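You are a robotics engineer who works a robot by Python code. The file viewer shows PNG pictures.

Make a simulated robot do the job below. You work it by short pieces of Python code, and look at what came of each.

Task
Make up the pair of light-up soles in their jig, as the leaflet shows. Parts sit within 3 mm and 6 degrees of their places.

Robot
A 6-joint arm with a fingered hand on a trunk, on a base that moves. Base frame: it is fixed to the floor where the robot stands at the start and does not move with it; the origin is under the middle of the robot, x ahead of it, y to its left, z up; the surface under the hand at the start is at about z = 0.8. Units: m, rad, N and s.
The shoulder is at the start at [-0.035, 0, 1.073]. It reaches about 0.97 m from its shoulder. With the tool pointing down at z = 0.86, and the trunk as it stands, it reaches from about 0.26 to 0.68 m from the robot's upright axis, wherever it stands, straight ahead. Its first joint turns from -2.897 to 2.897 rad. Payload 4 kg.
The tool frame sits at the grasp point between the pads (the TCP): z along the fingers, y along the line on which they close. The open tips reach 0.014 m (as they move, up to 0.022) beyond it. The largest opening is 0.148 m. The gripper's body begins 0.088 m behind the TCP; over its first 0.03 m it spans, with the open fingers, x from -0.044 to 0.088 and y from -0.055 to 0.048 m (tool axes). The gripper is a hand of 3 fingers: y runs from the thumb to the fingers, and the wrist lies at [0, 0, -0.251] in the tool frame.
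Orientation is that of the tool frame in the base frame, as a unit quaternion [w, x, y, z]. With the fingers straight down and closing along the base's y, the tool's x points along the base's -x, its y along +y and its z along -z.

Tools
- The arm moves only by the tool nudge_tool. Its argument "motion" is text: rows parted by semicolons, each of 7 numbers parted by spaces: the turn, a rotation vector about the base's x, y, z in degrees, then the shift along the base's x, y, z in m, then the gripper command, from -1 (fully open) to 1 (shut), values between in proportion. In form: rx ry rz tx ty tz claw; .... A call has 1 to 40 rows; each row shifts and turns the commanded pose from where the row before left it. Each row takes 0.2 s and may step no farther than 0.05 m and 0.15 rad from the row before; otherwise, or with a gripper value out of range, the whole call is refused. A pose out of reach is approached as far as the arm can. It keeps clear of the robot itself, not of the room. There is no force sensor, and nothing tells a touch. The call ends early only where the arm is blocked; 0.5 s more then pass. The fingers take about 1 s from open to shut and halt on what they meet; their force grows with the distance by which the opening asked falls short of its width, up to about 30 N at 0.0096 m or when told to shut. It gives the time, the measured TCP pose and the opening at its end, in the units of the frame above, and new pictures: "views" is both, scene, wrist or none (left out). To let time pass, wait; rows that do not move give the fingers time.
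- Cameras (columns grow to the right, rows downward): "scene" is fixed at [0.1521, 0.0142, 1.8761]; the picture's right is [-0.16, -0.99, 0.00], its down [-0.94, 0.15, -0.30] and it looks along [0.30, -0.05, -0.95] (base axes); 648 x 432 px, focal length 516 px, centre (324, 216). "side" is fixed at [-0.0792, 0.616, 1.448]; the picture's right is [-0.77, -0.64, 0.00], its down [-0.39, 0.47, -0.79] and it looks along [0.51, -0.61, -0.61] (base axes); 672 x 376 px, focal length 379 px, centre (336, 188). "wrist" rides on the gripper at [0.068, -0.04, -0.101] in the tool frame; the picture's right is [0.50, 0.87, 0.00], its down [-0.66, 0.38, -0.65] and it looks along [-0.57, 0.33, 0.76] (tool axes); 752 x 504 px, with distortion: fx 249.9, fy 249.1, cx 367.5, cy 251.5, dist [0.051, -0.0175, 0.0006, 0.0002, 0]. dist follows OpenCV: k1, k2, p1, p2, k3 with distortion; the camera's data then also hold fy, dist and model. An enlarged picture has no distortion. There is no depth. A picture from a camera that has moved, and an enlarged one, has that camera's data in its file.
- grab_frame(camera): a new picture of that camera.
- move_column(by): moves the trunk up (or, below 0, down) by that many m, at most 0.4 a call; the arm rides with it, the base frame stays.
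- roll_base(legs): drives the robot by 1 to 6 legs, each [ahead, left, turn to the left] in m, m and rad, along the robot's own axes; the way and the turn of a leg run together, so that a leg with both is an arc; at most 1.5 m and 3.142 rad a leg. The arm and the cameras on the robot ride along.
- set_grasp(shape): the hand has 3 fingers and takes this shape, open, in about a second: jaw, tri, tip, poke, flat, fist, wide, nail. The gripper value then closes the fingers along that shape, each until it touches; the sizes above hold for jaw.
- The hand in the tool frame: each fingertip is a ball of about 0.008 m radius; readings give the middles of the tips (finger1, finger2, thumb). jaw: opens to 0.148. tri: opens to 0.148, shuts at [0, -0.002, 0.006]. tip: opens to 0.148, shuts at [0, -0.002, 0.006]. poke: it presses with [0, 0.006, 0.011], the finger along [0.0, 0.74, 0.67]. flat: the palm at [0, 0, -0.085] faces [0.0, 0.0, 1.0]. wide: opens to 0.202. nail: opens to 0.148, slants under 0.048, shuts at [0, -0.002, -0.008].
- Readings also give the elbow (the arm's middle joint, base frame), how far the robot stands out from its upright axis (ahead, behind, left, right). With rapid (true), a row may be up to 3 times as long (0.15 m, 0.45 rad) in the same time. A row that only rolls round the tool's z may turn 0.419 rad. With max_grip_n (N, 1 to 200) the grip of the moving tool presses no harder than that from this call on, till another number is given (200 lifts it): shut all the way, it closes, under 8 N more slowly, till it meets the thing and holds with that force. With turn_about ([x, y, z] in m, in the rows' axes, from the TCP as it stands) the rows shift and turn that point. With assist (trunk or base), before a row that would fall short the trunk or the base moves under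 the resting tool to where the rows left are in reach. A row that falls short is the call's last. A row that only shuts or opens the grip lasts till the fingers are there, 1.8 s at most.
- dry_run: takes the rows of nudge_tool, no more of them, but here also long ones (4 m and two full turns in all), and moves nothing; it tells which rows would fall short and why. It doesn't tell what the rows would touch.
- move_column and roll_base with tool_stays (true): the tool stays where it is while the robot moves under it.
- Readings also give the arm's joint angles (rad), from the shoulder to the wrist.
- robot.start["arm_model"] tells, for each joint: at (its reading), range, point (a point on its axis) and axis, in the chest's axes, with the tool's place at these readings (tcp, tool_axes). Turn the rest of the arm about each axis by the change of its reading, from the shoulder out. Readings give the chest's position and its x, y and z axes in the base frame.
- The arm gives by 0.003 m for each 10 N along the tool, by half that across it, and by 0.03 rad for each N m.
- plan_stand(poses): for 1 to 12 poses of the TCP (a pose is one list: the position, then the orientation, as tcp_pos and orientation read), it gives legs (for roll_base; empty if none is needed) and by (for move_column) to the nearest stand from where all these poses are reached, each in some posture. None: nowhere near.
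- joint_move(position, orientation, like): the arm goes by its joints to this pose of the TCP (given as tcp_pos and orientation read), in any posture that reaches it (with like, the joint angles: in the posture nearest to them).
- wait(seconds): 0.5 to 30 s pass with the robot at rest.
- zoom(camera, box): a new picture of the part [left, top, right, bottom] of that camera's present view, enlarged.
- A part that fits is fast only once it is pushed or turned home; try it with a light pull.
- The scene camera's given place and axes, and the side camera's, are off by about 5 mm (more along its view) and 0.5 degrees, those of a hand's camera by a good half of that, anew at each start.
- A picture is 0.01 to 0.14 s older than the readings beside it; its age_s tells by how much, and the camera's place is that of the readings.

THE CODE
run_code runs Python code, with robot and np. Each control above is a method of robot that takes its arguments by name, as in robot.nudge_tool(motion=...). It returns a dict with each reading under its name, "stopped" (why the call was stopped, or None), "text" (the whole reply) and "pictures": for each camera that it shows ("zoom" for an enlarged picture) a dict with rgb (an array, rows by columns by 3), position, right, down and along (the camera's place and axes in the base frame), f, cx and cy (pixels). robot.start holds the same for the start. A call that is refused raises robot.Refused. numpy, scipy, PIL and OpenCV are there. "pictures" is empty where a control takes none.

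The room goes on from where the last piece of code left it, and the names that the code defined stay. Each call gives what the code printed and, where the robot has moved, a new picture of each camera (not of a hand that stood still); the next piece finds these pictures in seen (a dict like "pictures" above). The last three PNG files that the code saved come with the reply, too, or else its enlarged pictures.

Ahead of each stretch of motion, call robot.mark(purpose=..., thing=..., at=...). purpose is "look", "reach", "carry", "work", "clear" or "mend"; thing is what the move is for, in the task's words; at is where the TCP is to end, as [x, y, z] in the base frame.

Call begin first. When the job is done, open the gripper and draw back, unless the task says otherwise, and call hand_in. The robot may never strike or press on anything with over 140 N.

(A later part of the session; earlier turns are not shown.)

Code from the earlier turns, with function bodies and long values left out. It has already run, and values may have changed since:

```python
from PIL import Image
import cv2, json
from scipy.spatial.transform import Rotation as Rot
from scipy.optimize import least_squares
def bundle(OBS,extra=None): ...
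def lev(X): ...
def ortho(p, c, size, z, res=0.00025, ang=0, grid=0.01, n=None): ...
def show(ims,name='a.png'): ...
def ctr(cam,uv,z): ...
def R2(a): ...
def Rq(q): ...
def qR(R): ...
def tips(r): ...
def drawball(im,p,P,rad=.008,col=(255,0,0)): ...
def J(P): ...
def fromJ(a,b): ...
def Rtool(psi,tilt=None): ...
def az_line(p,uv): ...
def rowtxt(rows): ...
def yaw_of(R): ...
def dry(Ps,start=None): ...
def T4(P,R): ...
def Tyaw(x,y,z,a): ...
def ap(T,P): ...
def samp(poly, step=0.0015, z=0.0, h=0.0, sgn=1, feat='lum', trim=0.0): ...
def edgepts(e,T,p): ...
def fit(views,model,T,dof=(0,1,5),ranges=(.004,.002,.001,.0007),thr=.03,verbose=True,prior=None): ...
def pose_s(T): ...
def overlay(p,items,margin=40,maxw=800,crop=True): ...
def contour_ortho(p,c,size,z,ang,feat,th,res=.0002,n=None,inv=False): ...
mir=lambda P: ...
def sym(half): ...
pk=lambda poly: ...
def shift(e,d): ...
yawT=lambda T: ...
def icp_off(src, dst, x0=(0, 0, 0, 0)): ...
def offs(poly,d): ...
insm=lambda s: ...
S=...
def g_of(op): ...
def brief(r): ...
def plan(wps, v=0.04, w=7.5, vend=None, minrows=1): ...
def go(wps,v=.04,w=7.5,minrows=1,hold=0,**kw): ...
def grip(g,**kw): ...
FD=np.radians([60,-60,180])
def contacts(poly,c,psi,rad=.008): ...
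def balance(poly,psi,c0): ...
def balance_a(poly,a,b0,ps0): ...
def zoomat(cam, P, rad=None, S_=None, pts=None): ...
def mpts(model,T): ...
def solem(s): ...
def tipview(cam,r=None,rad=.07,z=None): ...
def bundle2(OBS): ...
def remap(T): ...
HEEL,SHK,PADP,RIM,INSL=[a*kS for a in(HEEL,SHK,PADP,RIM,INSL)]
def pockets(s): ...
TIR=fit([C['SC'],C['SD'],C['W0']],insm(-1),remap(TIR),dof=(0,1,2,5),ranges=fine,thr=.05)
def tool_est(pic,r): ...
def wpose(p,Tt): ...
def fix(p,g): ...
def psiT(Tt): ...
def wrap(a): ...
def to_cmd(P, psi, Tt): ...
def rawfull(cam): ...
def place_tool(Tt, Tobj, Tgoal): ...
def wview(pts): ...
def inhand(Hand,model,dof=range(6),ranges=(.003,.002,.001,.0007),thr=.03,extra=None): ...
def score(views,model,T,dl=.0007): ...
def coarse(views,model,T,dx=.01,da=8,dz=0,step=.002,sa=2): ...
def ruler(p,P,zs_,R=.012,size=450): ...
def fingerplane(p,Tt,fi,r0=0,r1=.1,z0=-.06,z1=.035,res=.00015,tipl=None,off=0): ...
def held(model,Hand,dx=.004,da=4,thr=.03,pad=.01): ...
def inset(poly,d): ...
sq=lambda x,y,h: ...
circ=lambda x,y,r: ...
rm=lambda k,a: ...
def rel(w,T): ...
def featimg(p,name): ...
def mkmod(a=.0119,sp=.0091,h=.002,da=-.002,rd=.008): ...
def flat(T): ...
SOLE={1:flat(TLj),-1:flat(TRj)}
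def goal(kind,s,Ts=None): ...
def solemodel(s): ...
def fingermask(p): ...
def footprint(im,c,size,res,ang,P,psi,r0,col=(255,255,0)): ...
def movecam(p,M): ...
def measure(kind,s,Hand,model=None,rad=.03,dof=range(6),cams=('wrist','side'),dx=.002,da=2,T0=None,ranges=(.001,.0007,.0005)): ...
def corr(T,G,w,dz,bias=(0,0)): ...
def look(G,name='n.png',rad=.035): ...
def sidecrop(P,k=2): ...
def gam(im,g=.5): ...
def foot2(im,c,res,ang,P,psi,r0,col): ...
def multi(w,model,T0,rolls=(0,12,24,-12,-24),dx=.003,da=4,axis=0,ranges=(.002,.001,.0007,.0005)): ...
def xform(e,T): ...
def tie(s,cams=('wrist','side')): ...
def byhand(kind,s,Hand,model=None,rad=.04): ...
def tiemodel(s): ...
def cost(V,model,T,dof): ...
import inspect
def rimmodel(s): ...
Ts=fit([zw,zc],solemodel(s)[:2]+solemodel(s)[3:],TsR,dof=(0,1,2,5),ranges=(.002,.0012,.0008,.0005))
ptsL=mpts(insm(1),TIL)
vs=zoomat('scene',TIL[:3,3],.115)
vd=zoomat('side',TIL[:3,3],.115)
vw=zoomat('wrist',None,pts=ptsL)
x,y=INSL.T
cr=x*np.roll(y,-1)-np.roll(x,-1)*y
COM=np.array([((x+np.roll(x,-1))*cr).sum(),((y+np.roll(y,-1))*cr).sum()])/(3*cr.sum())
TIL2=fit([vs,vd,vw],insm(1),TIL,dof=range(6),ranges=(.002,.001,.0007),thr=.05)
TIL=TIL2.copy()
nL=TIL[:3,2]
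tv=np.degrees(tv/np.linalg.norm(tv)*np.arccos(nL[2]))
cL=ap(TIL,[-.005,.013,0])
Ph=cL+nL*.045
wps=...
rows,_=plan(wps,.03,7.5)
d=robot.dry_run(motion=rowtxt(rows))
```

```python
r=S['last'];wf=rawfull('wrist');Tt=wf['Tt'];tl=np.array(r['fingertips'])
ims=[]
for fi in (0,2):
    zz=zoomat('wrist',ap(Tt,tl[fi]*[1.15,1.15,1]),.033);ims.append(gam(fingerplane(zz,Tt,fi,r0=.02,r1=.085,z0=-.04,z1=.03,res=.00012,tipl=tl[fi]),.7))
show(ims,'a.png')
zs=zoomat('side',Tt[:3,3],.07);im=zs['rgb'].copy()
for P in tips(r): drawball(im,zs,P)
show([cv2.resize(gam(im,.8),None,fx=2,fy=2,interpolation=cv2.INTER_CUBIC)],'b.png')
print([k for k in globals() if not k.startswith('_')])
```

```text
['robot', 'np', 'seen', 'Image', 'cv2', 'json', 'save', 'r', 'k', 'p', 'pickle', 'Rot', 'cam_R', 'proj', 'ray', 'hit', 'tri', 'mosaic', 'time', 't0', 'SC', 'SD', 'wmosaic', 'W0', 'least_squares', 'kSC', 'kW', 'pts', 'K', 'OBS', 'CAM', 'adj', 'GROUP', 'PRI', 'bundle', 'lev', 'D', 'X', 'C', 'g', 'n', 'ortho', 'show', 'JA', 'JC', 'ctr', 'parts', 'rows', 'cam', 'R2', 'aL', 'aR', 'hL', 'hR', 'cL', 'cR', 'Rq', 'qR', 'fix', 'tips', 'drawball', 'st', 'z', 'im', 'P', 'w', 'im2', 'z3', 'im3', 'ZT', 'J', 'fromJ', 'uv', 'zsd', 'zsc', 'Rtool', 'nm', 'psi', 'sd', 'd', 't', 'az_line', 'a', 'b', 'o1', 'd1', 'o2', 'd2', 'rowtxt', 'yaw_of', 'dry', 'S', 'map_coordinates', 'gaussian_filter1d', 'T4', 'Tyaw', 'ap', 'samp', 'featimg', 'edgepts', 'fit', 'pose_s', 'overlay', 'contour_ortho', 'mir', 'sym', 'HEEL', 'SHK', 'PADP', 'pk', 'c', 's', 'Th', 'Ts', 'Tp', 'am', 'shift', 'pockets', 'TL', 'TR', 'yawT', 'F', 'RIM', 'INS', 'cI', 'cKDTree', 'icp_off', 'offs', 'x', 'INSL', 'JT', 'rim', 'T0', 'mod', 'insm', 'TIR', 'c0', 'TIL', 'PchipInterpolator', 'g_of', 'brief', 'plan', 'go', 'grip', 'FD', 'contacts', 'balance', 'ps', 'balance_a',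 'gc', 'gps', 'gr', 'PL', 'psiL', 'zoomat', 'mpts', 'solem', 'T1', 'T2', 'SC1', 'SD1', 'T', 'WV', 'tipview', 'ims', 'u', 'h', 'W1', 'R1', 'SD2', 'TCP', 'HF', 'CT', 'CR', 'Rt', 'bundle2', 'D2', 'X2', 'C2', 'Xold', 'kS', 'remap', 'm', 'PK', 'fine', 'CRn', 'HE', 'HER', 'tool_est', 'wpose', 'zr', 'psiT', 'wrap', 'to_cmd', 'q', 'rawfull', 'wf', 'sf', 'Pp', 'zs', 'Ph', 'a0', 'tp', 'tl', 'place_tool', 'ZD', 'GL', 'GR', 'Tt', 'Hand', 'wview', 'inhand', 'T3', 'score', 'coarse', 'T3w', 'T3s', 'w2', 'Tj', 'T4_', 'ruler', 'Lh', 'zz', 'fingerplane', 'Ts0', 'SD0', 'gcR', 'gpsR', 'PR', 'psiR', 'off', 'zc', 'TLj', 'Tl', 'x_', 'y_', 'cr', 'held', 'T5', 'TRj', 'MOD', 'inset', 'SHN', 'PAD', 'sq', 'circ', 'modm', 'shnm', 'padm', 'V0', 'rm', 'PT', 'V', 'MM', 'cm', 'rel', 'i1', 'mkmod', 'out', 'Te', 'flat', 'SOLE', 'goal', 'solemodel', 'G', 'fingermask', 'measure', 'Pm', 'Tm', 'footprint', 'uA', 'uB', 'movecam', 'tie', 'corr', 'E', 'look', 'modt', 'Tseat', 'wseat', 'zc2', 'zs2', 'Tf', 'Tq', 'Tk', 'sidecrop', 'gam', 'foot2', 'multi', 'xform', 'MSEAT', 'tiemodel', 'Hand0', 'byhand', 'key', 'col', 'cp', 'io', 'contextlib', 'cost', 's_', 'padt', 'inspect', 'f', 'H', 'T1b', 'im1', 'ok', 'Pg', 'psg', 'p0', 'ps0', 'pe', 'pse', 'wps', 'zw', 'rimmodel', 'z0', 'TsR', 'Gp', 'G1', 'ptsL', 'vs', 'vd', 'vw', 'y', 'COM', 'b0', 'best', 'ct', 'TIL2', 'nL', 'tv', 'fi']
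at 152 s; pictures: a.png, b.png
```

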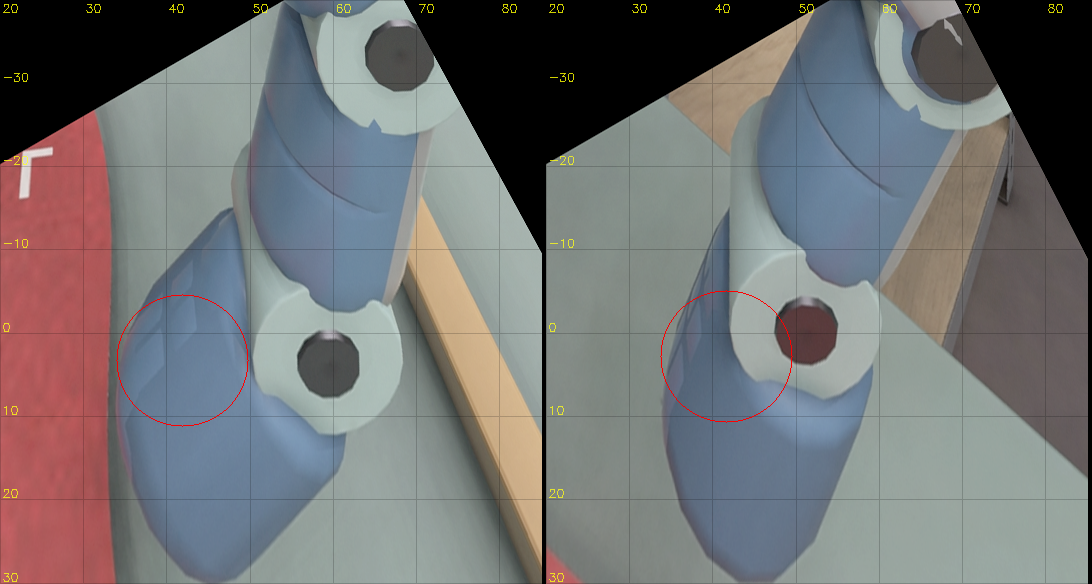

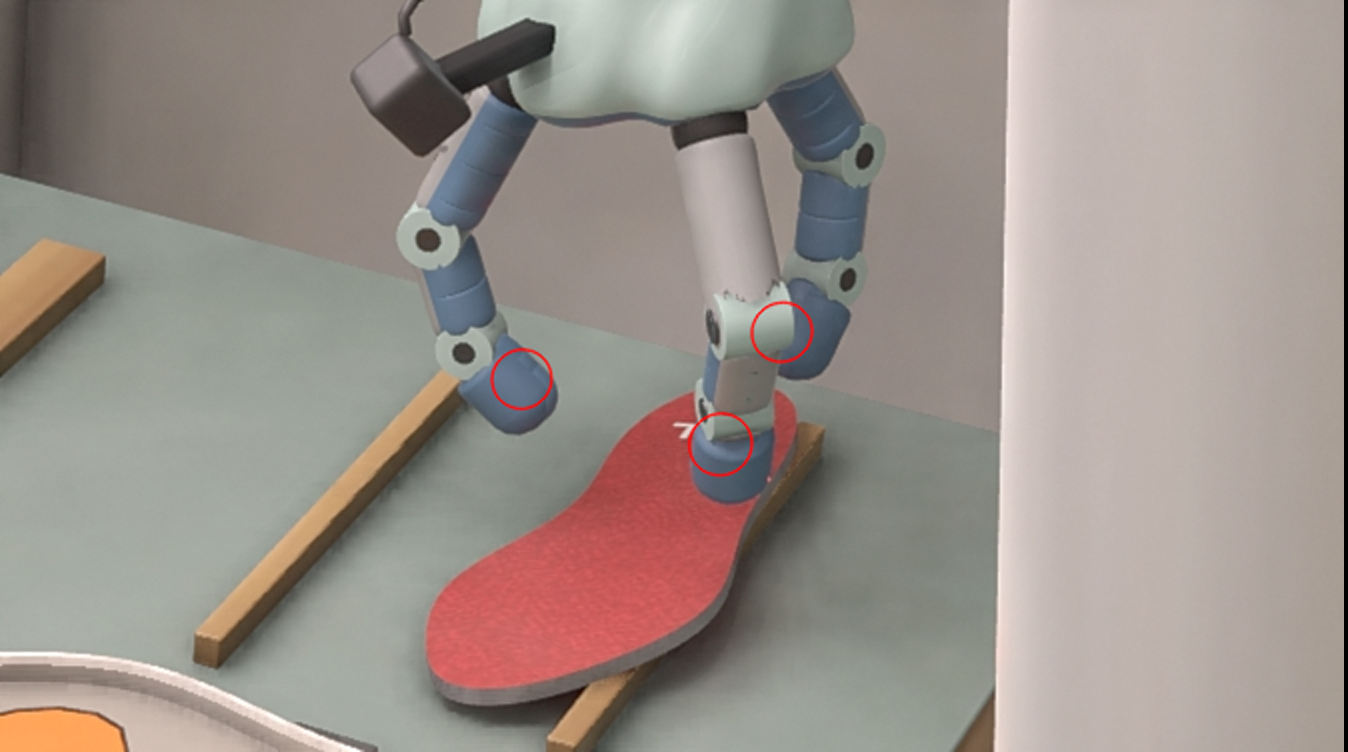

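View /workdir/runs/start0

```text
417M	/workdir/runs/start0
5.0M	/workdir/runs/start0/SC.png
3.3M	/workdir/runs/start0/SD.png
596K	/workdir/runs/start0/SD2.png
3.9M	/workdir/runs/start0/W0.png
1.9M	/workdir/runs/start0/W1.png
500K	/workdir/runs/start0/a.png
740K	/workdir/runs/start0/b.png
708K	/workdir/runs/start0/c.png
1.2M	/workdir/runs/start0/d.png
988K	/workdir/runs/start0/e.png
1.1M	/workdir/runs/start0/f.png
1.6M	/workdir/runs/start0/g.png
356K	/workdir/runs/start0/m.png
35M	/workdir/runs/start0/m0.pkl
52K	/workdir/runs/start0/m1.pkl
760K	/workdir/runs/start0/n.png
4.0K	/workdir/runs/start0/now.json
275M	/workdir/runs/start0/pics
4.0K	/workdir/runs/start0/pics/000_scene.json
384K	/workdir/runs/start0/pics/000_scene.png
4.0K	/workdir/runs/start0/pics/000_side.json
368K	/workdir/runs/start0/pics/000_side.png
4.0K	/workdir/runs/start0/pics/000_wrist.json
500K	/workdir/runs/start0/pics/000_wrist.png
4.0K	/workdir/runs/start0/pics/001_scene.json
384K	/workdir/runs/start0/pics/001_scene.png
4.0K	/workdir/runs/start0/pics/001_side.json
368K	/workdir/runs/start0/pics/001_side.png
4.0K	/workdir/runs/start0/pics/001_wrist.json
500K	/workdir/runs/start0/pics/001_wrist.png
4.0K	/workdir/runs/start0/pics/002_zoom.json
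384K	/workdir/runs/start0/pics/002_zoom.png
4.0K	/workdir/runs/start0/pics/003_zoom.json
356K	/workdir/runs/start0/pics/003_zoom.png
4.0K	/workdir/runs/start0/pics/004_zoom.json
352K	/workdir/runs/start0/pics/004_zoom.png
4.0K	/workdir/runs/start0/pics/005_zoom.json
352K	/workdir/runs/start0/pics/005_zoom.png
4.0K	/workdir/runs/start0/pics/006_zoom.json
340K	/workdir/runs/start0/pics/006_zoom.png
4.0K	/workdir/runs/start0/pics/007_zoom.json
308K	/workdir/runs/start0/pics/007_zoom.png
4.0K	/workdir/runs/start0/pics/008_zoom.json
332K	/workdir/runs/start0/pics/008_zoom.png
4.0K	/workdir/runs/start0/pics/009_zoom.json
308K	/workdir/runs/start0/pics/009_zoom.png
4.0K	/workdir/runs/start0/pics/010_zoom.json
352K	/workdir/runs/start0/pics/010_zoom.png
4.0K	/workdir/runs/start0/pics/011_zoom.json
356K	/workdir/runs/start0/pics/011_zoom.png
4.0K	/workdir/runs/start0/pics/012_zoom.json
312K	/workdir/runs/start0/pics/012_zoom.png
4.0K	/workdir/runs/start0/pics/013_zoom.json
316K	/workdir/runs/start0/pics/013_zoom.png
4.0K	/workdir/runs/start0/pics/014_zoom.json
480K	/workdir/runs/start0/pics/014_zoom.png
4.0K	/workdir/runs/start0/pics/015_zoom.json
432K	/workdir/runs/start0/pics/015_zoom.png
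4.0K	/workdir/runs/start0/pics/016_zoom.json
476K	/workdir/runs/start0/pics/016_zoom.png
4.0K	/workdir/runs/start0/pics/017_scene.json
384K	/workdir/runs/start0/pics/017_scene.png
4.0K	/workdir/runs/start0/pics/018_zoom.json
292K	/workdir/runs/start0/pics/018_zoom.png
4.0K	/workdir/runs/start0/pics/019_zoom.json
320K	/workdir/runs/start0/pics/019_zoom.png
4.0K	/workdir/runs/start0/pics/020_zoom.json
352K	/workdir/runs/start0/pics/020_zoom.png
4.0K	/workdir/runs/start0/pics/021_zoom.json
320K	/workdir/runs/start0/pics/021_zoom.png
4.0K	/workdir/runs/start0/pics/022_zoom.json
256K	/workdir/runs/start0/pics/022_zoom.png
4.0K	/workdir/runs/start0/pics/023_zoom.json
284K	/workdir/runs/start0/pics/023_zoom.png
4.0K	/workdir/runs/start0/pics/024_zoom.json
296K	/workdir/runs/start0/pics/024_zoom.png
4.0K	/workdir/runs/start0/pics/025_zoom.json
328K	/workdir/runs/start0/pics/025_zoom.png
4.0K	/workdir/runs/start0/pics/026_zoom.json
308K	/workdir/runs/start0/pics/026_zoom.png
4.0K	/workdir/runs/start0/pics/027_zoom.json
280K	/workdir/runs/start0/pics/027_zoom.png
4.0K	/workdir/runs/start0/pics/028_zoom.json
308K	/workdir/runs/start0/pics/028_zoom.png
4.0K	/workdir/runs/start0/pics/029_zoom.json
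304K	/workdir/runs/start0/pics/029_zoom.png
4.0K	/workdir/runs/start0/pics/030_zoom.json
320K	/workdir/runs/start0/pics/030_zoom.png
4.0K	/workdir/runs/start0/pics/031_zoom.json
284K	/workdir/runs/start0/pics/031_zoom.png
4.0K	/workdir/runs/start0/pics/032_zoom.json
280K	/workdir/runs/start0/pics/032_zoom.png
4.0K	/workdir/runs/start0/pics/033_zoom.json
320K	/workdir/runs/start0/pics/033_zoom.png
4.0K	/workdir/runs/start0/pics/034_zoom.json
292K	/workdir/runs/start0/pics/034_zoom.png
4.0K	/workdir/runs/start0/pics/035_zoom.json
304K	/workdir/runs/start0/pics/035_zoom.png
4.0K	/workdir/runs/start0/pics/036_zoom.json
276K	/workdir/runs/start0/pics/036_zoom.png
4.0K	/workdir/runs/start0/pics/037_zoom.json
288K	/workdir/runs/start0/pics/037_zoom.png
4.0K	/workdir/runs/start0/pics/038_zoom.json
288K	/workdir/runs/start0/pics/038_zoom.png
4.0K	/workdir/runs/start0/pics/039_zoom.json
268K	/workdir/runs/start0/pics/039_zoom.png
4.0K	/workdir/runs/start0/pics/040_zoom.json
276K	/workdir/runs/start0/pics/040_zoom.png
4.0K	/workdir/runs/start0/pics/041_zoom.json
268K	/workdir/runs/start0/pics/041_zoom.png
4.0K	/workdir/runs/start0/pics/042_zoom.json
280K	/workdir/runs/start0/pics/042_zoom.png
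4.0K	/workdir/runs/start0/pics/043_side.json
368K	/workdir/runs/start0/pics/043_side.png
4.0K	/workdir/runs/start0/pics/044_zoom.json
260K	/workdir/runs/start0/pics/044_zoom.png
4.0K	/workdir/runs/start0/pics/045_zoom.json
344K	/workdir/runs/start0/pics/045_zoom.png
4.0K	/workdir/runs/start0/pics/046_zoom.json
296K	/workdir/runs/start0/pics/046_zoom.png
4.0K	/workdir/runs/start0/pics/047_zoom.json
264K	/workdir/runs/start0/pics/047_zoom.png
4.0K	/workdir/runs/start0/pics/048_zoom.json
284K	/workdir/runs/start0/pics/048_zoom.png
4.0K	/workdir/runs/start0/pics/049_zoom.json
316K	/workdir/runs/start0/pics/049_zoom.png
4.0K	/workdir/runs/start0/pics/050_zoom.json
312K	/workdir/runs/start0/pics/050_zoom.png
4.0K	/workdir/runs/start0/pics/051_zoom.json
280K	/workdir/runs/start0/pics/051_zoom.png
4.0K	/workdir/runs/start0/pics/052_zoom.json
296K	/workdir/runs/start0/pics/052_zoom.png
4.0K	/workdir/runs/start0/pics/053_zoom.json
292K	/workdir/runs/start0/pics/053_zoom.png
4.0K	/workdir/runs/start0/pics/054_zoom.json
260K	/workdir/runs/start0/pics/054_zoom.png
4.0K	/workdir/runs/start0/pics/055_zoom.json
284K	/workdir/runs/start0/pics/055_zoom.png
4.0K	/workdir/runs/start0/pics/056_zoom.json
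288K	/workdir/runs/start0/pics/056_zoom.png
4.0K	/workdir/runs/start0/pics/057_zoom.json
308K	/workdir/runs/start0/pics/057_zoom.png
4.0K	/workdir/runs/start0/pics/058_zoom.json
260K	/workdir/runs/start0/pics/058_zoom.png
4.0K	/workdir/runs/start0/pics/059_zoom.json
264K	/workdir/runs/start0/pics/059_zoom.png
4.0K	/workdir/runs/start0/pics/060_zoom.json
264K	/workdir/runs/start0/pics/060_zoom.png
4.0K	/workdir/runs/start0/pics/061_zoom.json
280K	/workdir/runs/start0/pics/061_zoom.png
4.0K	/workdir/runs/start0/pics/062_zoom.json
264K	/workdir/runs/start0/pics/062_zoom.png
4.0K	/workdir/runs/start0/pics/063_zoom.json
276K	/workdir/runs/start0/pics/063_zoom.png
4.0K	/workdir/runs/start0/pics/064_scene.json
384K	/workdir/runs/start0/pics/064_scene.png
4.0K	/workdir/runs/start0/pics/065_wrist.json
500K	/workdir/runs/start0/pics/065_wrist.png
4.0K	/workdir/runs/start0/pics/066_zoom.json
412K	/workdir/runs/start0/pics/066_zoom.png
4.0K	/workdir/runs/start0/pics/067_zoom.json
412K	/workdir/runs/start0/pics/067_zoom.png
4.0K	/workdir/runs/start0/pics/068_zoom.json
416K	/workdir/runs/start0/pics/068_zoom.png
4.0K	/workdir/runs/start0/pics/069_zoom.json
380K	/workdir/runs/start0/pics/069_zoom.png
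4.0K	/workdir/runs/start0/pics/070_zoom.json
400K	/workdir/runs/start0/pics/070_zoom.png
4.0K	/workdir/runs/start0/pics/071_zoom.json
420K	/workdir/runs/start0/pics/071_zoom.png
4.0K	/workdir/runs/start0/pics/072_zoom.json
436K	/workdir/runs/start0/pics/072_zoom.png
4.0K	/workdir/runs/start0/pics/073_zoom.json
392K	/workdir/runs/start0/pics/073_zoom.png
4.0K	/workdir/runs/start0/pics/074_zoom.json
392K	/workdir/runs/start0/pics/074_zoom.png
4.0K	/workdir/runs/start0/pics/075_zoom.json
440K	/workdir/runs/start0/pics/075_zoom.png
4.0K	/workdir/runs/start0/pics/076_zoom.json
452K	/workdir/runs/start0/pics/076_zoom.png
< truncated lines 182-1237 >
4.0K	/workdir/runs/start0/pics/608_wrist.json
496K	/workdir/runs/start0/pics/608_wrist.png
4.0K	/workdir/runs/start0/pics/609_wrist.json
488K	/workdir/runs/start0/pics/609_wrist.png
4.0K	/workdir/runs/start0/pics/610_zoom.json
484K	/workdir/runs/start0/pics/610_zoom.png
4.0K	/workdir/runs/start0/pics/611_wrist.json
488K	/workdir/runs/start0/pics/611_wrist.png
4.0K	/workdir/runs/start0/pics/612_zoom.json
424K	/workdir/runs/start0/pics/612_zoom.png
4.0K	/workdir/runs/start0/pics/614_wrist.json
408K	/workdir/runs/start0/pics/614_wrist.png
4.0K	/workdir/runs/start0/pics/615_zoom.json
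380K	/workdir/runs/start0/pics/615_zoom.png
4.0K	/workdir/runs/start0/pics/616_side.json
364K	/workdir/runs/start0/pics/616_side.png
4.0K	/workdir/runs/start0/pics/617_zoom.json
328K	/workdir/runs/start0/pics/617_zoom.png
4.0K	/workdir/runs/start0/pics/618_scene.json
392K	/workdir/runs/start0/pics/618_scene.png
4.0K	/workdir/runs/start0/pics/618_side.json
364K	/workdir/runs/start0/pics/618_side.png
4.0K	/workdir/runs/start0/pics/618_wrist.json
400K	/workdir/runs/start0/pics/618_wrist.png
4.0K	/workdir/runs/start0/pics/619_wrist.json
404K	/workdir/runs/start0/pics/619_wrist.png
4.0K	/workdir/runs/start0/pics/620_zoom.json
392K	/workdir/runs/start0/pics/620_zoom.png
4.0K	/workdir/runs/start0/pics/621_side.json
364K	/workdir/runs/start0/pics/621_side.png
4.0K	/workdir/runs/start0/pics/622_zoom.json
324K	/workdir/runs/start0/pics/622_zoom.png
4.0K	/workdir/runs/start0/pics/624_wrist.json
404K	/workdir/runs/start0/pics/624_wrist.png
4.0K	/workdir/runs/start0/pics/625_zoom.json
384K	/workdir/runs/start0/pics/625_zoom.png
4.0K	/workdir/runs/start0/pics/626_side.json
364K	/workdir/runs/start0/pics/626_side.png
4.0K	/workdir/runs/start0/pics/627_zoom.json
324K	/workdir/runs/start0/pics/627_zoom.png
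4.0K	/workdir/runs/start0/pics/628_scene.json
392K	/workdir/runs/start0/pics/628_scene.png
4.0K	/workdir/runs/start0/pics/628_side.json
364K	/workdir/runs/start0/pics/628_side.png
4.0K	/workdir/runs/start0/pics/628_wrist.json
400K	/workdir/runs/start0/pics/628_wrist.png
4.0K	/workdir/runs/start0/pics/630_wrist.json
396K	/workdir/runs/start0/pics/630_wrist.png
4.0K	/workdir/runs/start0/pics/631_zoom.json
384K	/workdir/runs/start0/pics/631_zoom.png
4.0K	/workdir/runs/start0/pics/633_wrist.json
404K	/workdir/runs/start0/pics/633_wrist.png
4.0K	/workdir/runs/start0/pics/634_wrist.json
408K	/workdir/runs/start0/pics/634_wrist.png
4.0K	/workdir/runs/start0/pics/635_zoom.json
380K	/workdir/runs/start0/pics/635_zoom.png
4.0K	/workdir/runs/start0/pics/636_scene.json
392K	/workdir/runs/start0/pics/636_scene.png
4.0K	/workdir/runs/start0/pics/636_side.json
364K	/workdir/runs/start0/pics/636_side.png
4.0K	/workdir/runs/start0/pics/636_wrist.json
420K	/workdir/runs/start0/pics/636_wrist.png
4.0K	/workdir/runs/start0/pics/638_scene.json
392K	/workdir/runs/start0/pics/638_scene.png
4.0K	/workdir/runs/start0/pics/638_side.json
364K	/workdir/runs/start0/pics/638_side.png
4.0K	/workdir/runs/start0/pics/638_wrist.json
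404K	/workdir/runs/start0/pics/638_wrist.png
4.0K	/workdir/runs/start0/pics/640_wrist.json
464K	/workdir/runs/start0/pics/640_wrist.png
4.0K	/workdir/runs/start0/pics/641_zoom.json
428K	/workdir/runs/start0/pics/641_zoom.png
4.0K	/workdir/runs/start0/pics/642_wrist.json
456K	/workdir/runs/start0/pics/642_wrist.png
4.0K	/workdir/runs/start0/pics/643_zoom.json
424K	/workdir/runs/start0/pics/643_zoom.png
4.0K	/workdir/runs/start0/pics/644_scene.json
380K	/workdir/runs/start0/pics/644_scene.png
4.0K	/workdir/runs/start0/pics/644_side.json
364K	/workdir/runs/start0/pics/644_side.png
4.0K	/workdir/runs/start0/pics/644_wrist.json
456K	/workdir/runs/start0/pics/644_wrist.png
4.0K	/workdir/runs/start0/pics/646_wrist.json
456K	/workdir/runs/start0/pics/646_wrist.png
4.0K	/workdir/runs/start0/pics/647_zoom.json
428K	/workdir/runs/start0/pics/647_zoom.png
4.0K	/workdir/runs/start0/pics/648_wrist.json
456K	/workdir/runs/start0/pics/648_wrist.png
4.0K	/workdir/runs/start0/pics/649_zoom.json
416K	/workdir/runs/start0/pics/649_zoom.png
4.0K	/workdir/runs/start0/pics/650_scene.json
380K	/workdir/runs/start0/pics/650_scene.png
4.0K	/workdir/runs/start0/pics/650_side.json
364K	/workdir/runs/start0/pics/650_side.png
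4.0K	/workdir/runs/start0/pics/650_wrist.json
452K	/workdir/runs/start0/pics/650_wrist.png
4.0K	/workdir/runs/start0/pics/652_wrist.json
452K	/workdir/runs/start0/pics/652_wrist.png
4.0K	/workdir/runs/start0/pics/653_zoom.json
436K	/workdir/runs/start0/pics/653_zoom.png
4.0K	/workdir/runs/start0/pics/654_wrist.json
460K	/workdir/runs/start0/pics/654_wrist.png
4.0K	/workdir/runs/start0/pics/655_zoom.json
420K	/workdir/runs/start0/pics/655_zoom.png
4.0K	/workdir/runs/start0/pics/656_scene.json
380K	/workdir/runs/start0/pics/656_scene.png
4.0K	/workdir/runs/start0/pics/656_side.json
364K	/workdir/runs/start0/pics/656_side.png
4.0K	/workdir/runs/start0/pics/656_wrist.json
456K	/workdir/runs/start0/pics/656_wrist.png
4.0K	/workdir/runs/start0/pics/657_wrist.json
464K	/workdir/runs/start0/pics/657_wrist.png
4.0K	/workdir/runs/start0/pics/658_zoom.json
452K	/workdir/runs/start0/pics/658_zoom.png
4.0K	/workdir/runs/start0/pics/659_wrist.json
460K	/workdir/runs/start0/pics/659_wrist.png
4.0K	/workdir/runs/start0/pics/660_zoom.json
428K	/workdir/runs/start0/pics/660_zoom.png
4.0K	/workdir/runs/start0/pics/662_wrist.json
456K	/workdir/runs/start0/pics/662_wrist.png
4.0K	/workdir/runs/start0/pics/663_zoom.json
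456K	/workdir/runs/start0/pics/663_zoom.png
4.0K	/workdir/runs/start0/pics/664_wrist.json
456K	/workdir/runs/start0/pics/664_wrist.png
4.0K	/workdir/runs/start0/pics/665_zoom.json
420K	/workdir/runs/start0/pics/665_zoom.png
4.0K	/workdir/runs/start0/pics/666_side.json
364K	/workdir/runs/start0/pics/666_side.png
4.0K	/workdir/runs/start0/pics/667_zoom.json
352K	/workdir/runs/start0/pics/667_zoom.png
4.0K	/workdir/runs/start0/pics/668_scene.json
380K	/workdir/runs/start0/pics/668_scene.png
4.0K	/workdir/runs/start0/pics/668_side.json
364K	/workdir/runs/start0/pics/668_side.png
4.0K	/workdir/runs/start0/pics/668_wrist.json
460K	/workdir/runs/start0/pics/668_wrist.png
4.0K	/workdir/runs/start0/pics/669_wrist.json
456K	/workdir/runs/start0/pics/669_wrist.png
4.0K	/workdir/runs/start0/pics/670_zoom.json
388K	/workdir/runs/start0/pics/670_zoom.png
4.0K	/workdir/runs/start0/pics/671_side.json
364K	/workdir/runs/start0/pics/671_side.png
4.0K	/workdir/runs/start0/pics/672_zoom.json
352K	/workdir/runs/start0/pics/672_zoom.png
4.0K	/workdir/runs/start0/pics/673_wrist.json
456K	/workdir/runs/start0/pics/673_wrist.png
4.0K	/workdir/runs/start0/pics/674_zoom.json
404K	/workdir/runs/start0/pics/674_zoom.png
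4.0K	/workdir/runs/start0/pics/675_scene.json
380K	/workdir/runs/start0/pics/675_scene.png
4.0K	/workdir/runs/start0/pics/676_zoom.json
328K	/workdir/runs/start0/pics/676_zoom.png
4.0K	/workdir/runs/start0/pics/677_side.json
364K	/workdir/runs/start0/pics/677_side.png
4.0K	/workdir/runs/start0/pics/678_zoom.json
304K	/workdir/runs/start0/pics/678_zoom.png
4.0K	/workdir/runs/start0/pics/679_wrist.json
452K	/workdir/runs/start0/pics/679_wrist.png
4.0K	/workdir/runs/start0/pics/680_zoom.json
388K	/workdir/runs/start0/pics/680_zoom.png
4.0K	/workdir/runs/start0/pics/683_scene.json
392K	/workdir/runs/start0/pics/683_scene.png
4.0K	/workdir/runs/start0/pics/683_side.json
360K	/workdir/runs/start0/pics/683_side.png
4.0K	/workdir/runs/start0/pics/683_wrist.json
428K	/workdir/runs/start0/pics/683_wrist.png
4.0K	/workdir/runs/start0/pics/684_wrist.json
432K	/workdir/runs/start0/pics/684_wrist.png
4.0K	/workdir/runs/start0/pics/685_wrist.json
436K	/workdir/runs/start0/pics/685_wrist.png
4.0K	/workdir/runs/start0/pics/686_zoom.json
396K	/workdir/runs/start0/pics/686_zoom.png
4.0K	/workdir/runs/start0/pics/687_wrist.json
428K	/workdir/runs/start0/pics/687_wrist.png
4.0K	/workdir/runs/start0/pics/688_zoom.json
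400K	/workdir/runs/start0/pics/688_zoom.png
4.0K	/workdir/runs/start0/pics/689_side.json
360K	/workdir/runs/start0/pics/689_side.png
4.0K	/workdir/runs/start0/pics/690_zoom.json
292K	/workdir/runs/start0/pics/690_zoom.png
0	/workdir/runs/start0/printed.txt
```

```python
import glob,os
fs=sorted(glob.glob('/workdir/runs/start0/pics/*_wrist.png'))
fs=[f for f in fs if os.path.exists(f.replace('_wrist','_scene')) and os.path.exists(f.replace('_wrist','_side'))]
print(len(fs))
fs=[f for f in fs if 300<int(os.path.basename(f)[:3])<620]
th=[]
for f in fs:
    im=np.array(Image.open(f).convert('RGB'))[140:340,250:500].copy();cv2.putText(im,os.path.basename(f)[:3],(3,15),0,.5,(255,255,0),1);th.append(im)
while len(th)%7: th.append(np.zeros_like(th[0]))
Image.fromarray(np.vstack([np.hstack(th[i:i+7]) for i in range(0,len(th),7)])).save('a.png')
```

```text
61
at 152 s; pictures: a.png
```

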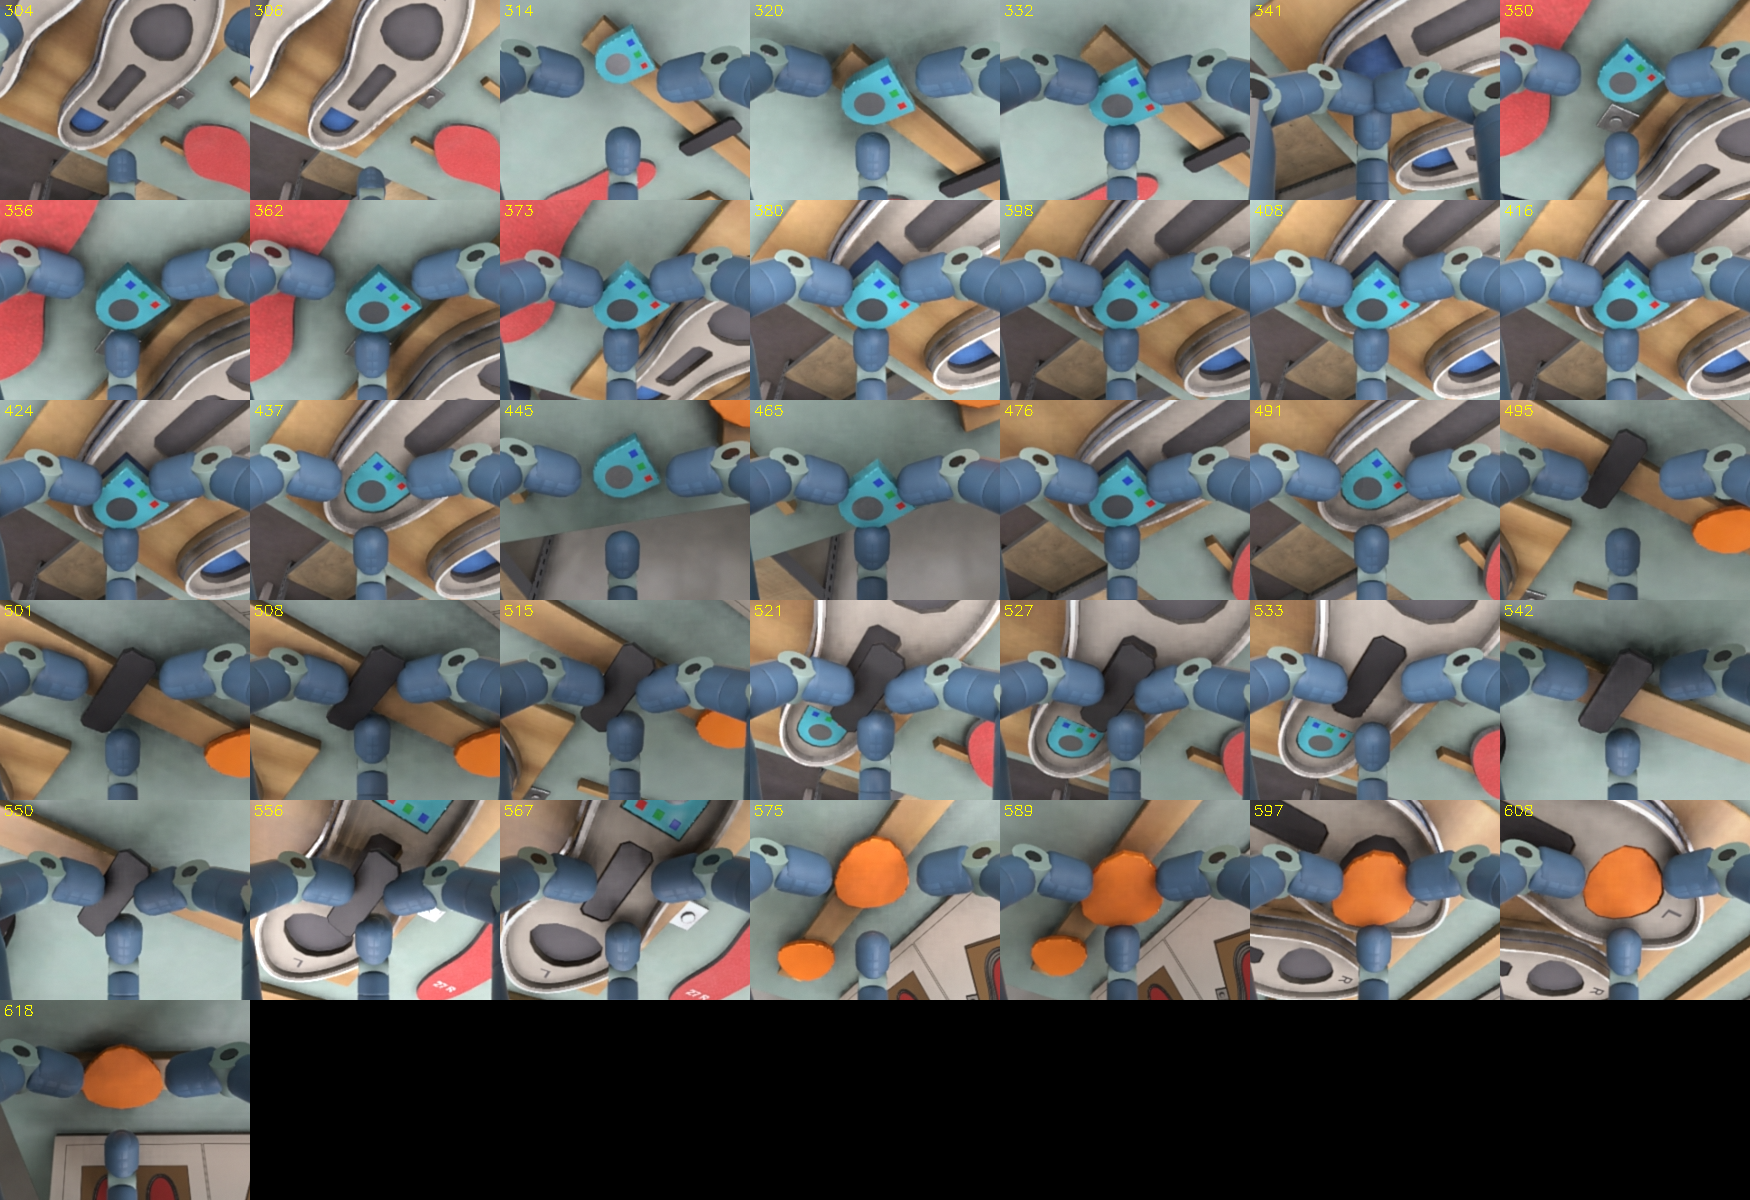

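```python
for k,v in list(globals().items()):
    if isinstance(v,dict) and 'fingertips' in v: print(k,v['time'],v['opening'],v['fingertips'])
print(robot.start['fingertips'],robot.start['opening'])
import json
for n in ('627_zoom','622_zoom','667_zoom','672_zoom','690_zoom'):
    j=json.load(open('/workdir/runs/start0/pics/%s.json'%n));print(n,{k:j[k] for k in j if k in('position','f','time','camera')})
ims=[np.array(Image.open('/workdir/runs/start0/pics/%s.png'%n).convert('RGB')) for n in ('627_zoom','667_zoom')]
show([gam(cv2.resize(i[90:260,230:440],None,fx=3.6,fy=3.6,interpolation=cv2.INTER_CUBIC),.7) for i in ims],'a.png')
```

```text
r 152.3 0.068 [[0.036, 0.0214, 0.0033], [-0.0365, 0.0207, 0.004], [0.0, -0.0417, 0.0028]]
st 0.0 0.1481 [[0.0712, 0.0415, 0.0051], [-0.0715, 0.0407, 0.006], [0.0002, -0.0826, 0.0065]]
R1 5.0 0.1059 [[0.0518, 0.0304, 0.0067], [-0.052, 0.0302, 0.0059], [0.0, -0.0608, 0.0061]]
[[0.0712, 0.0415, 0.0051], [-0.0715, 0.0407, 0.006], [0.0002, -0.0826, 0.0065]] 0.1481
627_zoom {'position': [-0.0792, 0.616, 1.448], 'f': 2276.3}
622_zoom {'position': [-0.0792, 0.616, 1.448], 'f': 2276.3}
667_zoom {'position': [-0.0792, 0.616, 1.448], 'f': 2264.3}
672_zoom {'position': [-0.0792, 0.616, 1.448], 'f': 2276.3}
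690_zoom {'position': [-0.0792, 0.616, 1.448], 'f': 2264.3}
at 152 s; pictures: a.png
```

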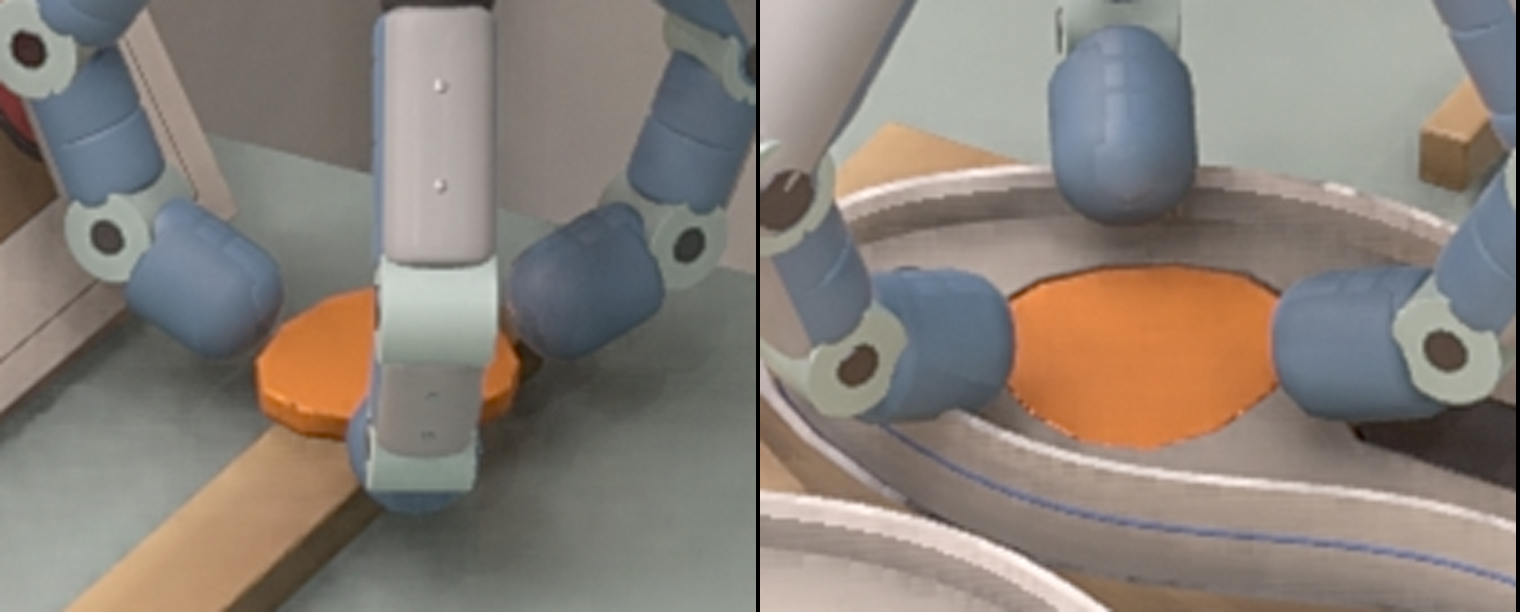

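```python
def decomp(R):
    n=-R[:,2];a=np.cross([0,0,1],n);sn=np.linalg.norm(a);tv=a/sn*np.arctan2(sn,n[2]) if sn>1e-9 else np.zeros(3)
    R0=Rot.from_rotvec(-tv).as_matrix()@R;return np.degrees(np.arctan2(R0[1,1],R0[0,1])),np.degrees(tv)
def cmd6(Td,Tt):
    Rc=Rtool(np.radians(S['psi']),np.radians(S['tilt']));ps,tv=decomp(Td[:3,:3]@Tt[:3,:3].T@Rc)
    return dict(p=S['p']+Td[:3,3]-Tt[:3,3],psi=S['psi']+wrap(ps-S['psi']),tilt=tv)
def cmd0(Td):
    ps,tv=decomp(Td[:3,:3]);return dict(p=Td[:3,3].copy(),psi=S['psi']+wrap(ps-S['psi']),tilt=tv)
f_=lambda x:np.r_[np.diff(contacts(INSL,x[:2]/1000,np.radians(x[2]),rad=.0056)[:,0])*1000,(x[2]-239.3)*.5]
x=least_squares(f_,[-64,0,239.3],diff_step=1e-3).x;print(x,contacts(INSL,x[:2]/1000,np.radians(x[2]),rad=.0056))
cD=x[:2]/1000;psD=x[2]
def grasp_pose(T,s,h,da=0): return T@T4([cD[0]+da,cD[1]*s,h],Rtool(np.radians(240+(psD-240)*s)))
wI=zoomat('wrist',None,pts=mpts(insm(1),TIL)[::5]);print(wI['rgb'].shape,wI['f'])
TLw=fit([wI],insm(1),TIL,dof=range(6),ranges=(.003,.002,.001,.0007),thr=.05);rel(wI,TLw)
print(decomp(grasp_pose(TLw,1,.014)[:3,:3]),grasp_pose(TLw,1,.014)[:3,3])
show([overlay(wI,[(insm(1),TLw,(0,255,0))],crop=False,maxw=1000)],'a.png')
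```

```text
[-63.9414   1.1435 239.3   ] [[  0.0349 -28.4164]
 [  0.0349  -5.7986]
 [  0.0349  32.9579]]
(503, 752, 3) 455.5
fit n=178 med|r|=0.04mm inl=1.00 p=[ 0.4186 -0.3622  0.8071] yaw=99.99 tilt=(10.5,1.5)
  in tool mm [14.02  1.55 43.58] | tool [ 0.4159 -0.3701  0.8521] psi -43.32 | meas-cmd [ 2.1 -0.3 -2.6]
(np.float64(-20.680958427441347), array([-1.5224, 10.4519,  0.    ])) [ 0.4311 -0.425   0.8207]
at 152 s; pictures: a.png
```

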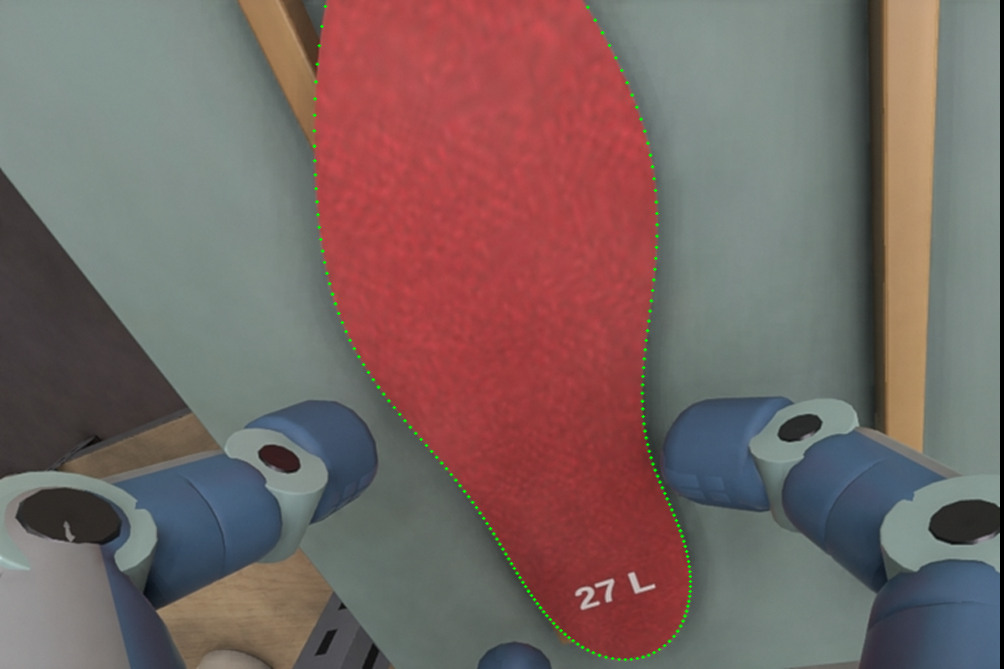

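```python
Td=grasp_pose(TLw,1,.019)
robot.mark(purpose='reach',thing='left insole (27 L)',at=[float(v) for v in grasp_pose(TLw,1,.003)[:3,3]])
q=cmd6(Td,wI['Tt']);q['g']=g_of(.059)
mid=dict(p=S['p']+(q['p']-S['p'])*.6+nL*.005,psi=S['psi']+(q['psi']-S['psi'])*.6,g=g_of(.060))
r=go([mid,q],v=.02,hold=1)
def heelview(T): 
    P=mpts(insm(1),np.eye(4));return zoomat('wrist',None,pts=ap(T,np.array([[-.1,0,0],[.025,.04,0],[.025,-.04,0],[-.05,.04,0],[-.05,-.04,0]])))
w=heelview(TLw);T1=fit([w],insm(1),TLw,dof=range(6),ranges=(.002,.001,.0007),thr=.05);H=rel(w,T1)
def toolin(T,Tt,s=1):
    E=np.linalg.inv(T)@Tt;ps,tv=decomp(E[:3,:3]);print('  tool in insole frame mm',np.round(E[:3,3]*1000,2),'psi %.2f'%(ps%360),'tilt',np.round(tv,2),'| want',np.round(cD*1000*[1,s],2),round(240+(psD-240)*s,2));return E
toolin(T1,w['Tt'])
show([overlay(w,[(insm(1),T1,(0,255,0))],crop=False,maxw=752),sidecrop(w['Tt'][:3,3])],'a.png')
```

```text
t=154.0 tcp=[ 0.4304 -0.4249  0.8262] psi=-20.96 ztilt=[-10.3   -1.58] open=0.0596 stopped=None | cmd=[ 0.43   -0.4245  0.8282] psi=-20.82
  tips [[0.0299, 0.018, -0.0018], [-0.0303, 0.0178, -0.0011], [0.0003, -0.0359, -0.0002]] j [0.846, 0.826, 0.0, 1.321, -0.033, 0.981, -0.466] chest [0.0356, 0.0397, 1.078]
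fit n=121 med|r|=0.03mm inl=1.00 p=[ 0.4176 -0.3624  0.808 ] yaw=100.00 tilt=(9.7,1.5)
  in tool mm [ 56.04 -31.21  18.81] | tool [ 0.4305 -0.4253  0.8265] psi -21.02 | meas-cmd [ 0.6 -0.8 -1.7]
  tool in insole frame mm [-64.15   1.43  18.72] psi 239.39 tilt [ 0.75 -0.1   0.  ] | want [-63.94   1.14] 239.3
at 154 s; pictures: scene, wrist, side, a.png
```

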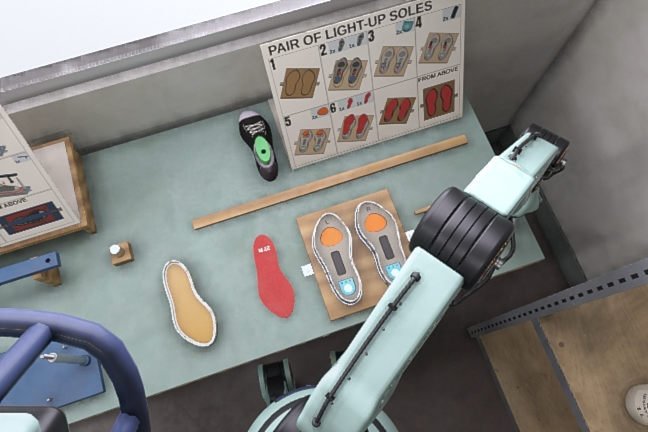

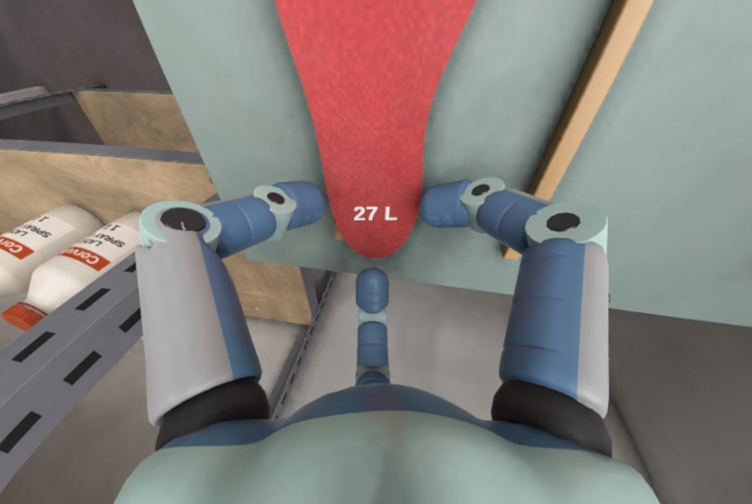

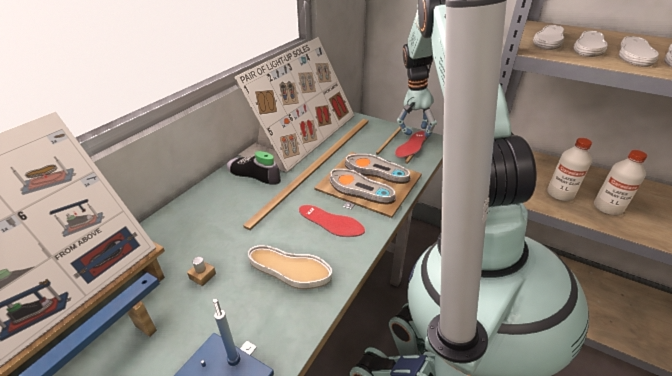

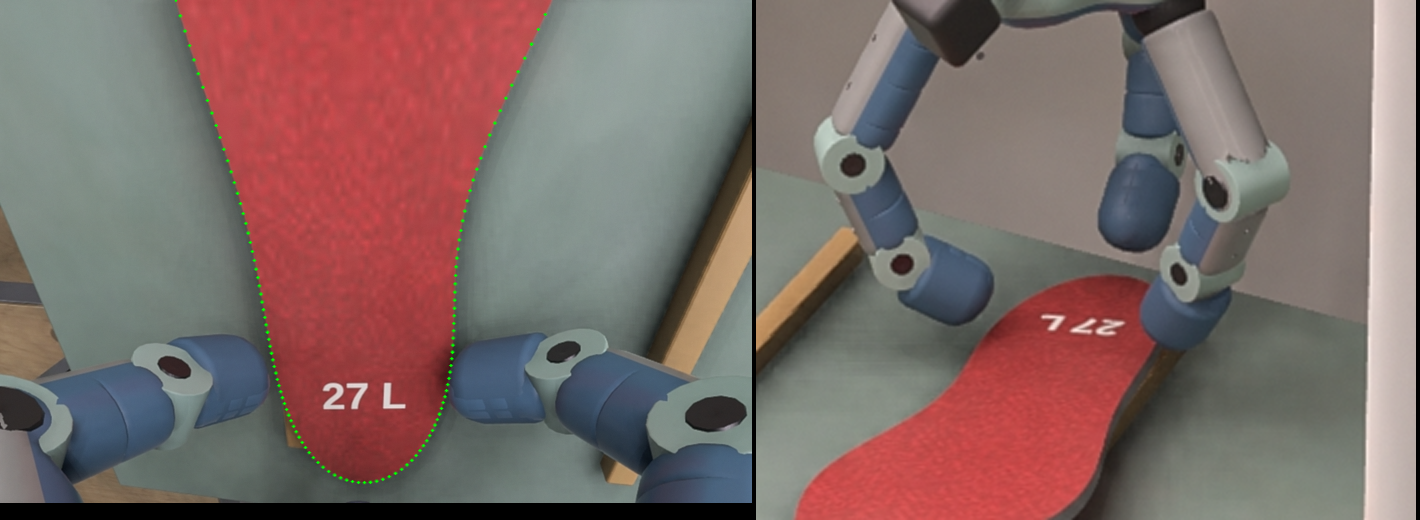

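```python
g_=robot.grab_frame(camera='wrist');print(g_['text'][:900])
Tt=w['Tt'];tl=np.array(S['last']['fingertips']);ims=[]
for fi in (0,2):
    zz=zoomat('wrist',ap(Tt,tl[fi]*[1.15,1.15,1]),.033);ims.append(gam(fingerplane(zz,Tt,fi,r0=.015,r1=.08,z0=-.04,z1=.03,res=.00012,tipl=tl[fi]),.7))
show(ims,'a.png')
```

```text
taken
at 154 s; pictures: a.png
```

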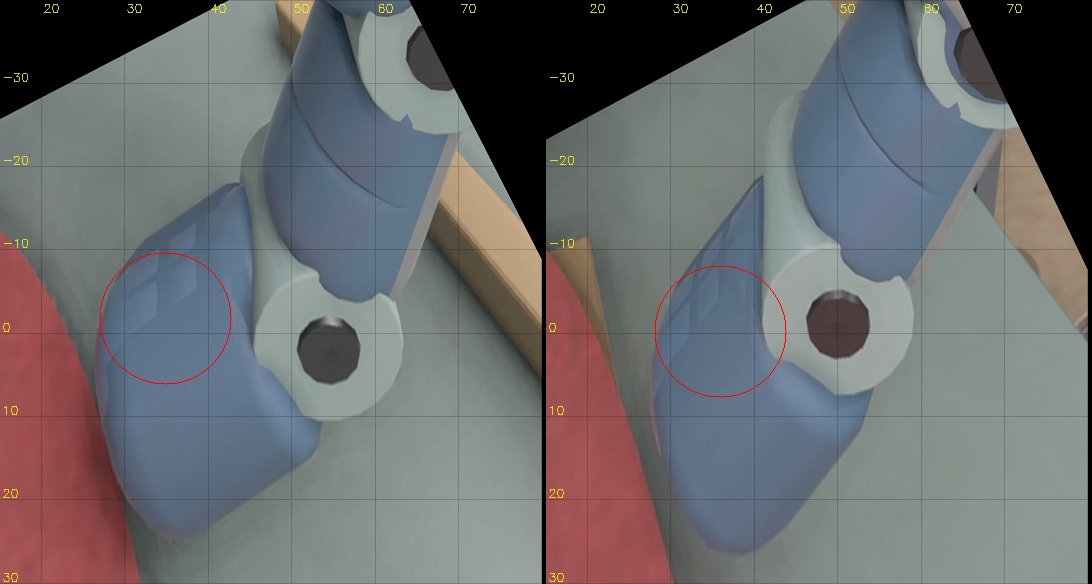

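```python
Tm=T1.copy();Tm[:3,:3]=Rot.from_matrix([T1[:3,:3],TLw[:3,:3]]).mean().as_matrix();Tm[:3,3]+=ap(T1,[*cD,0])-ap(Tm,[*cD,0])
q=cmd6(grasp_pose(Tm,1,.0098),w['Tt']);q['g']=g_of(.0635)
r=go([dict(g=q['g'],p=S['p']+(q['p']-S['p'])*.25,v=.003),q],v=.004,hold=1)
w=heelview(T1);T1=fit([w],insm(1),T1,dof=range(6),ranges=(.002,.001,.0007),thr=.05);H=rel(w,T1);toolin(T1,w['Tt'])
show([gam(overlay(w,[(insm(1),T1,(0,255,0))],crop=False,maxw=752),.8),gam(sidecrop(w['Tt'][:3,3]),.8)],'a.png')
```

```text
t=155.1 tcp=[ 0.4297 -0.4245  0.8184] psi=-21.59 ztilt=[-10.07  -1.65] open=0.0614 stopped=None | cmd=[ 0.4288 -0.4245  0.8193] psi=-20.90
  tips [[0.0346, 0.0198, 0.0014], [-0.0337, 0.0206, 0.0011], [-0.0003, -0.0398, 0.0016]] j [0.846, 0.836, 0.0, 1.33, -0.03, 0.958, -0.461] chest [0.0355, 0.0396, 1.078]
fit n=121 med|r|=0.03mm inl=1.00 p=[ 0.4181 -0.3619  0.8081] yaw=100.03 tilt=(9.7,1.5)
  in tool mm [ 55.07 -32.42   9.43] | tool [ 0.4302 -0.4247  0.8173] psi -21.52 | meas-cmd [ 1.4 -0.2 -2. ]
  tool in insole frame mm [-63.91   0.68   9.41] psi 238.84 tilt [ 0.44 -0.02  0.  ] | want [-63.94   1.14] 239.3
at 155 s; pictures: scene, wrist, side, a.png
```

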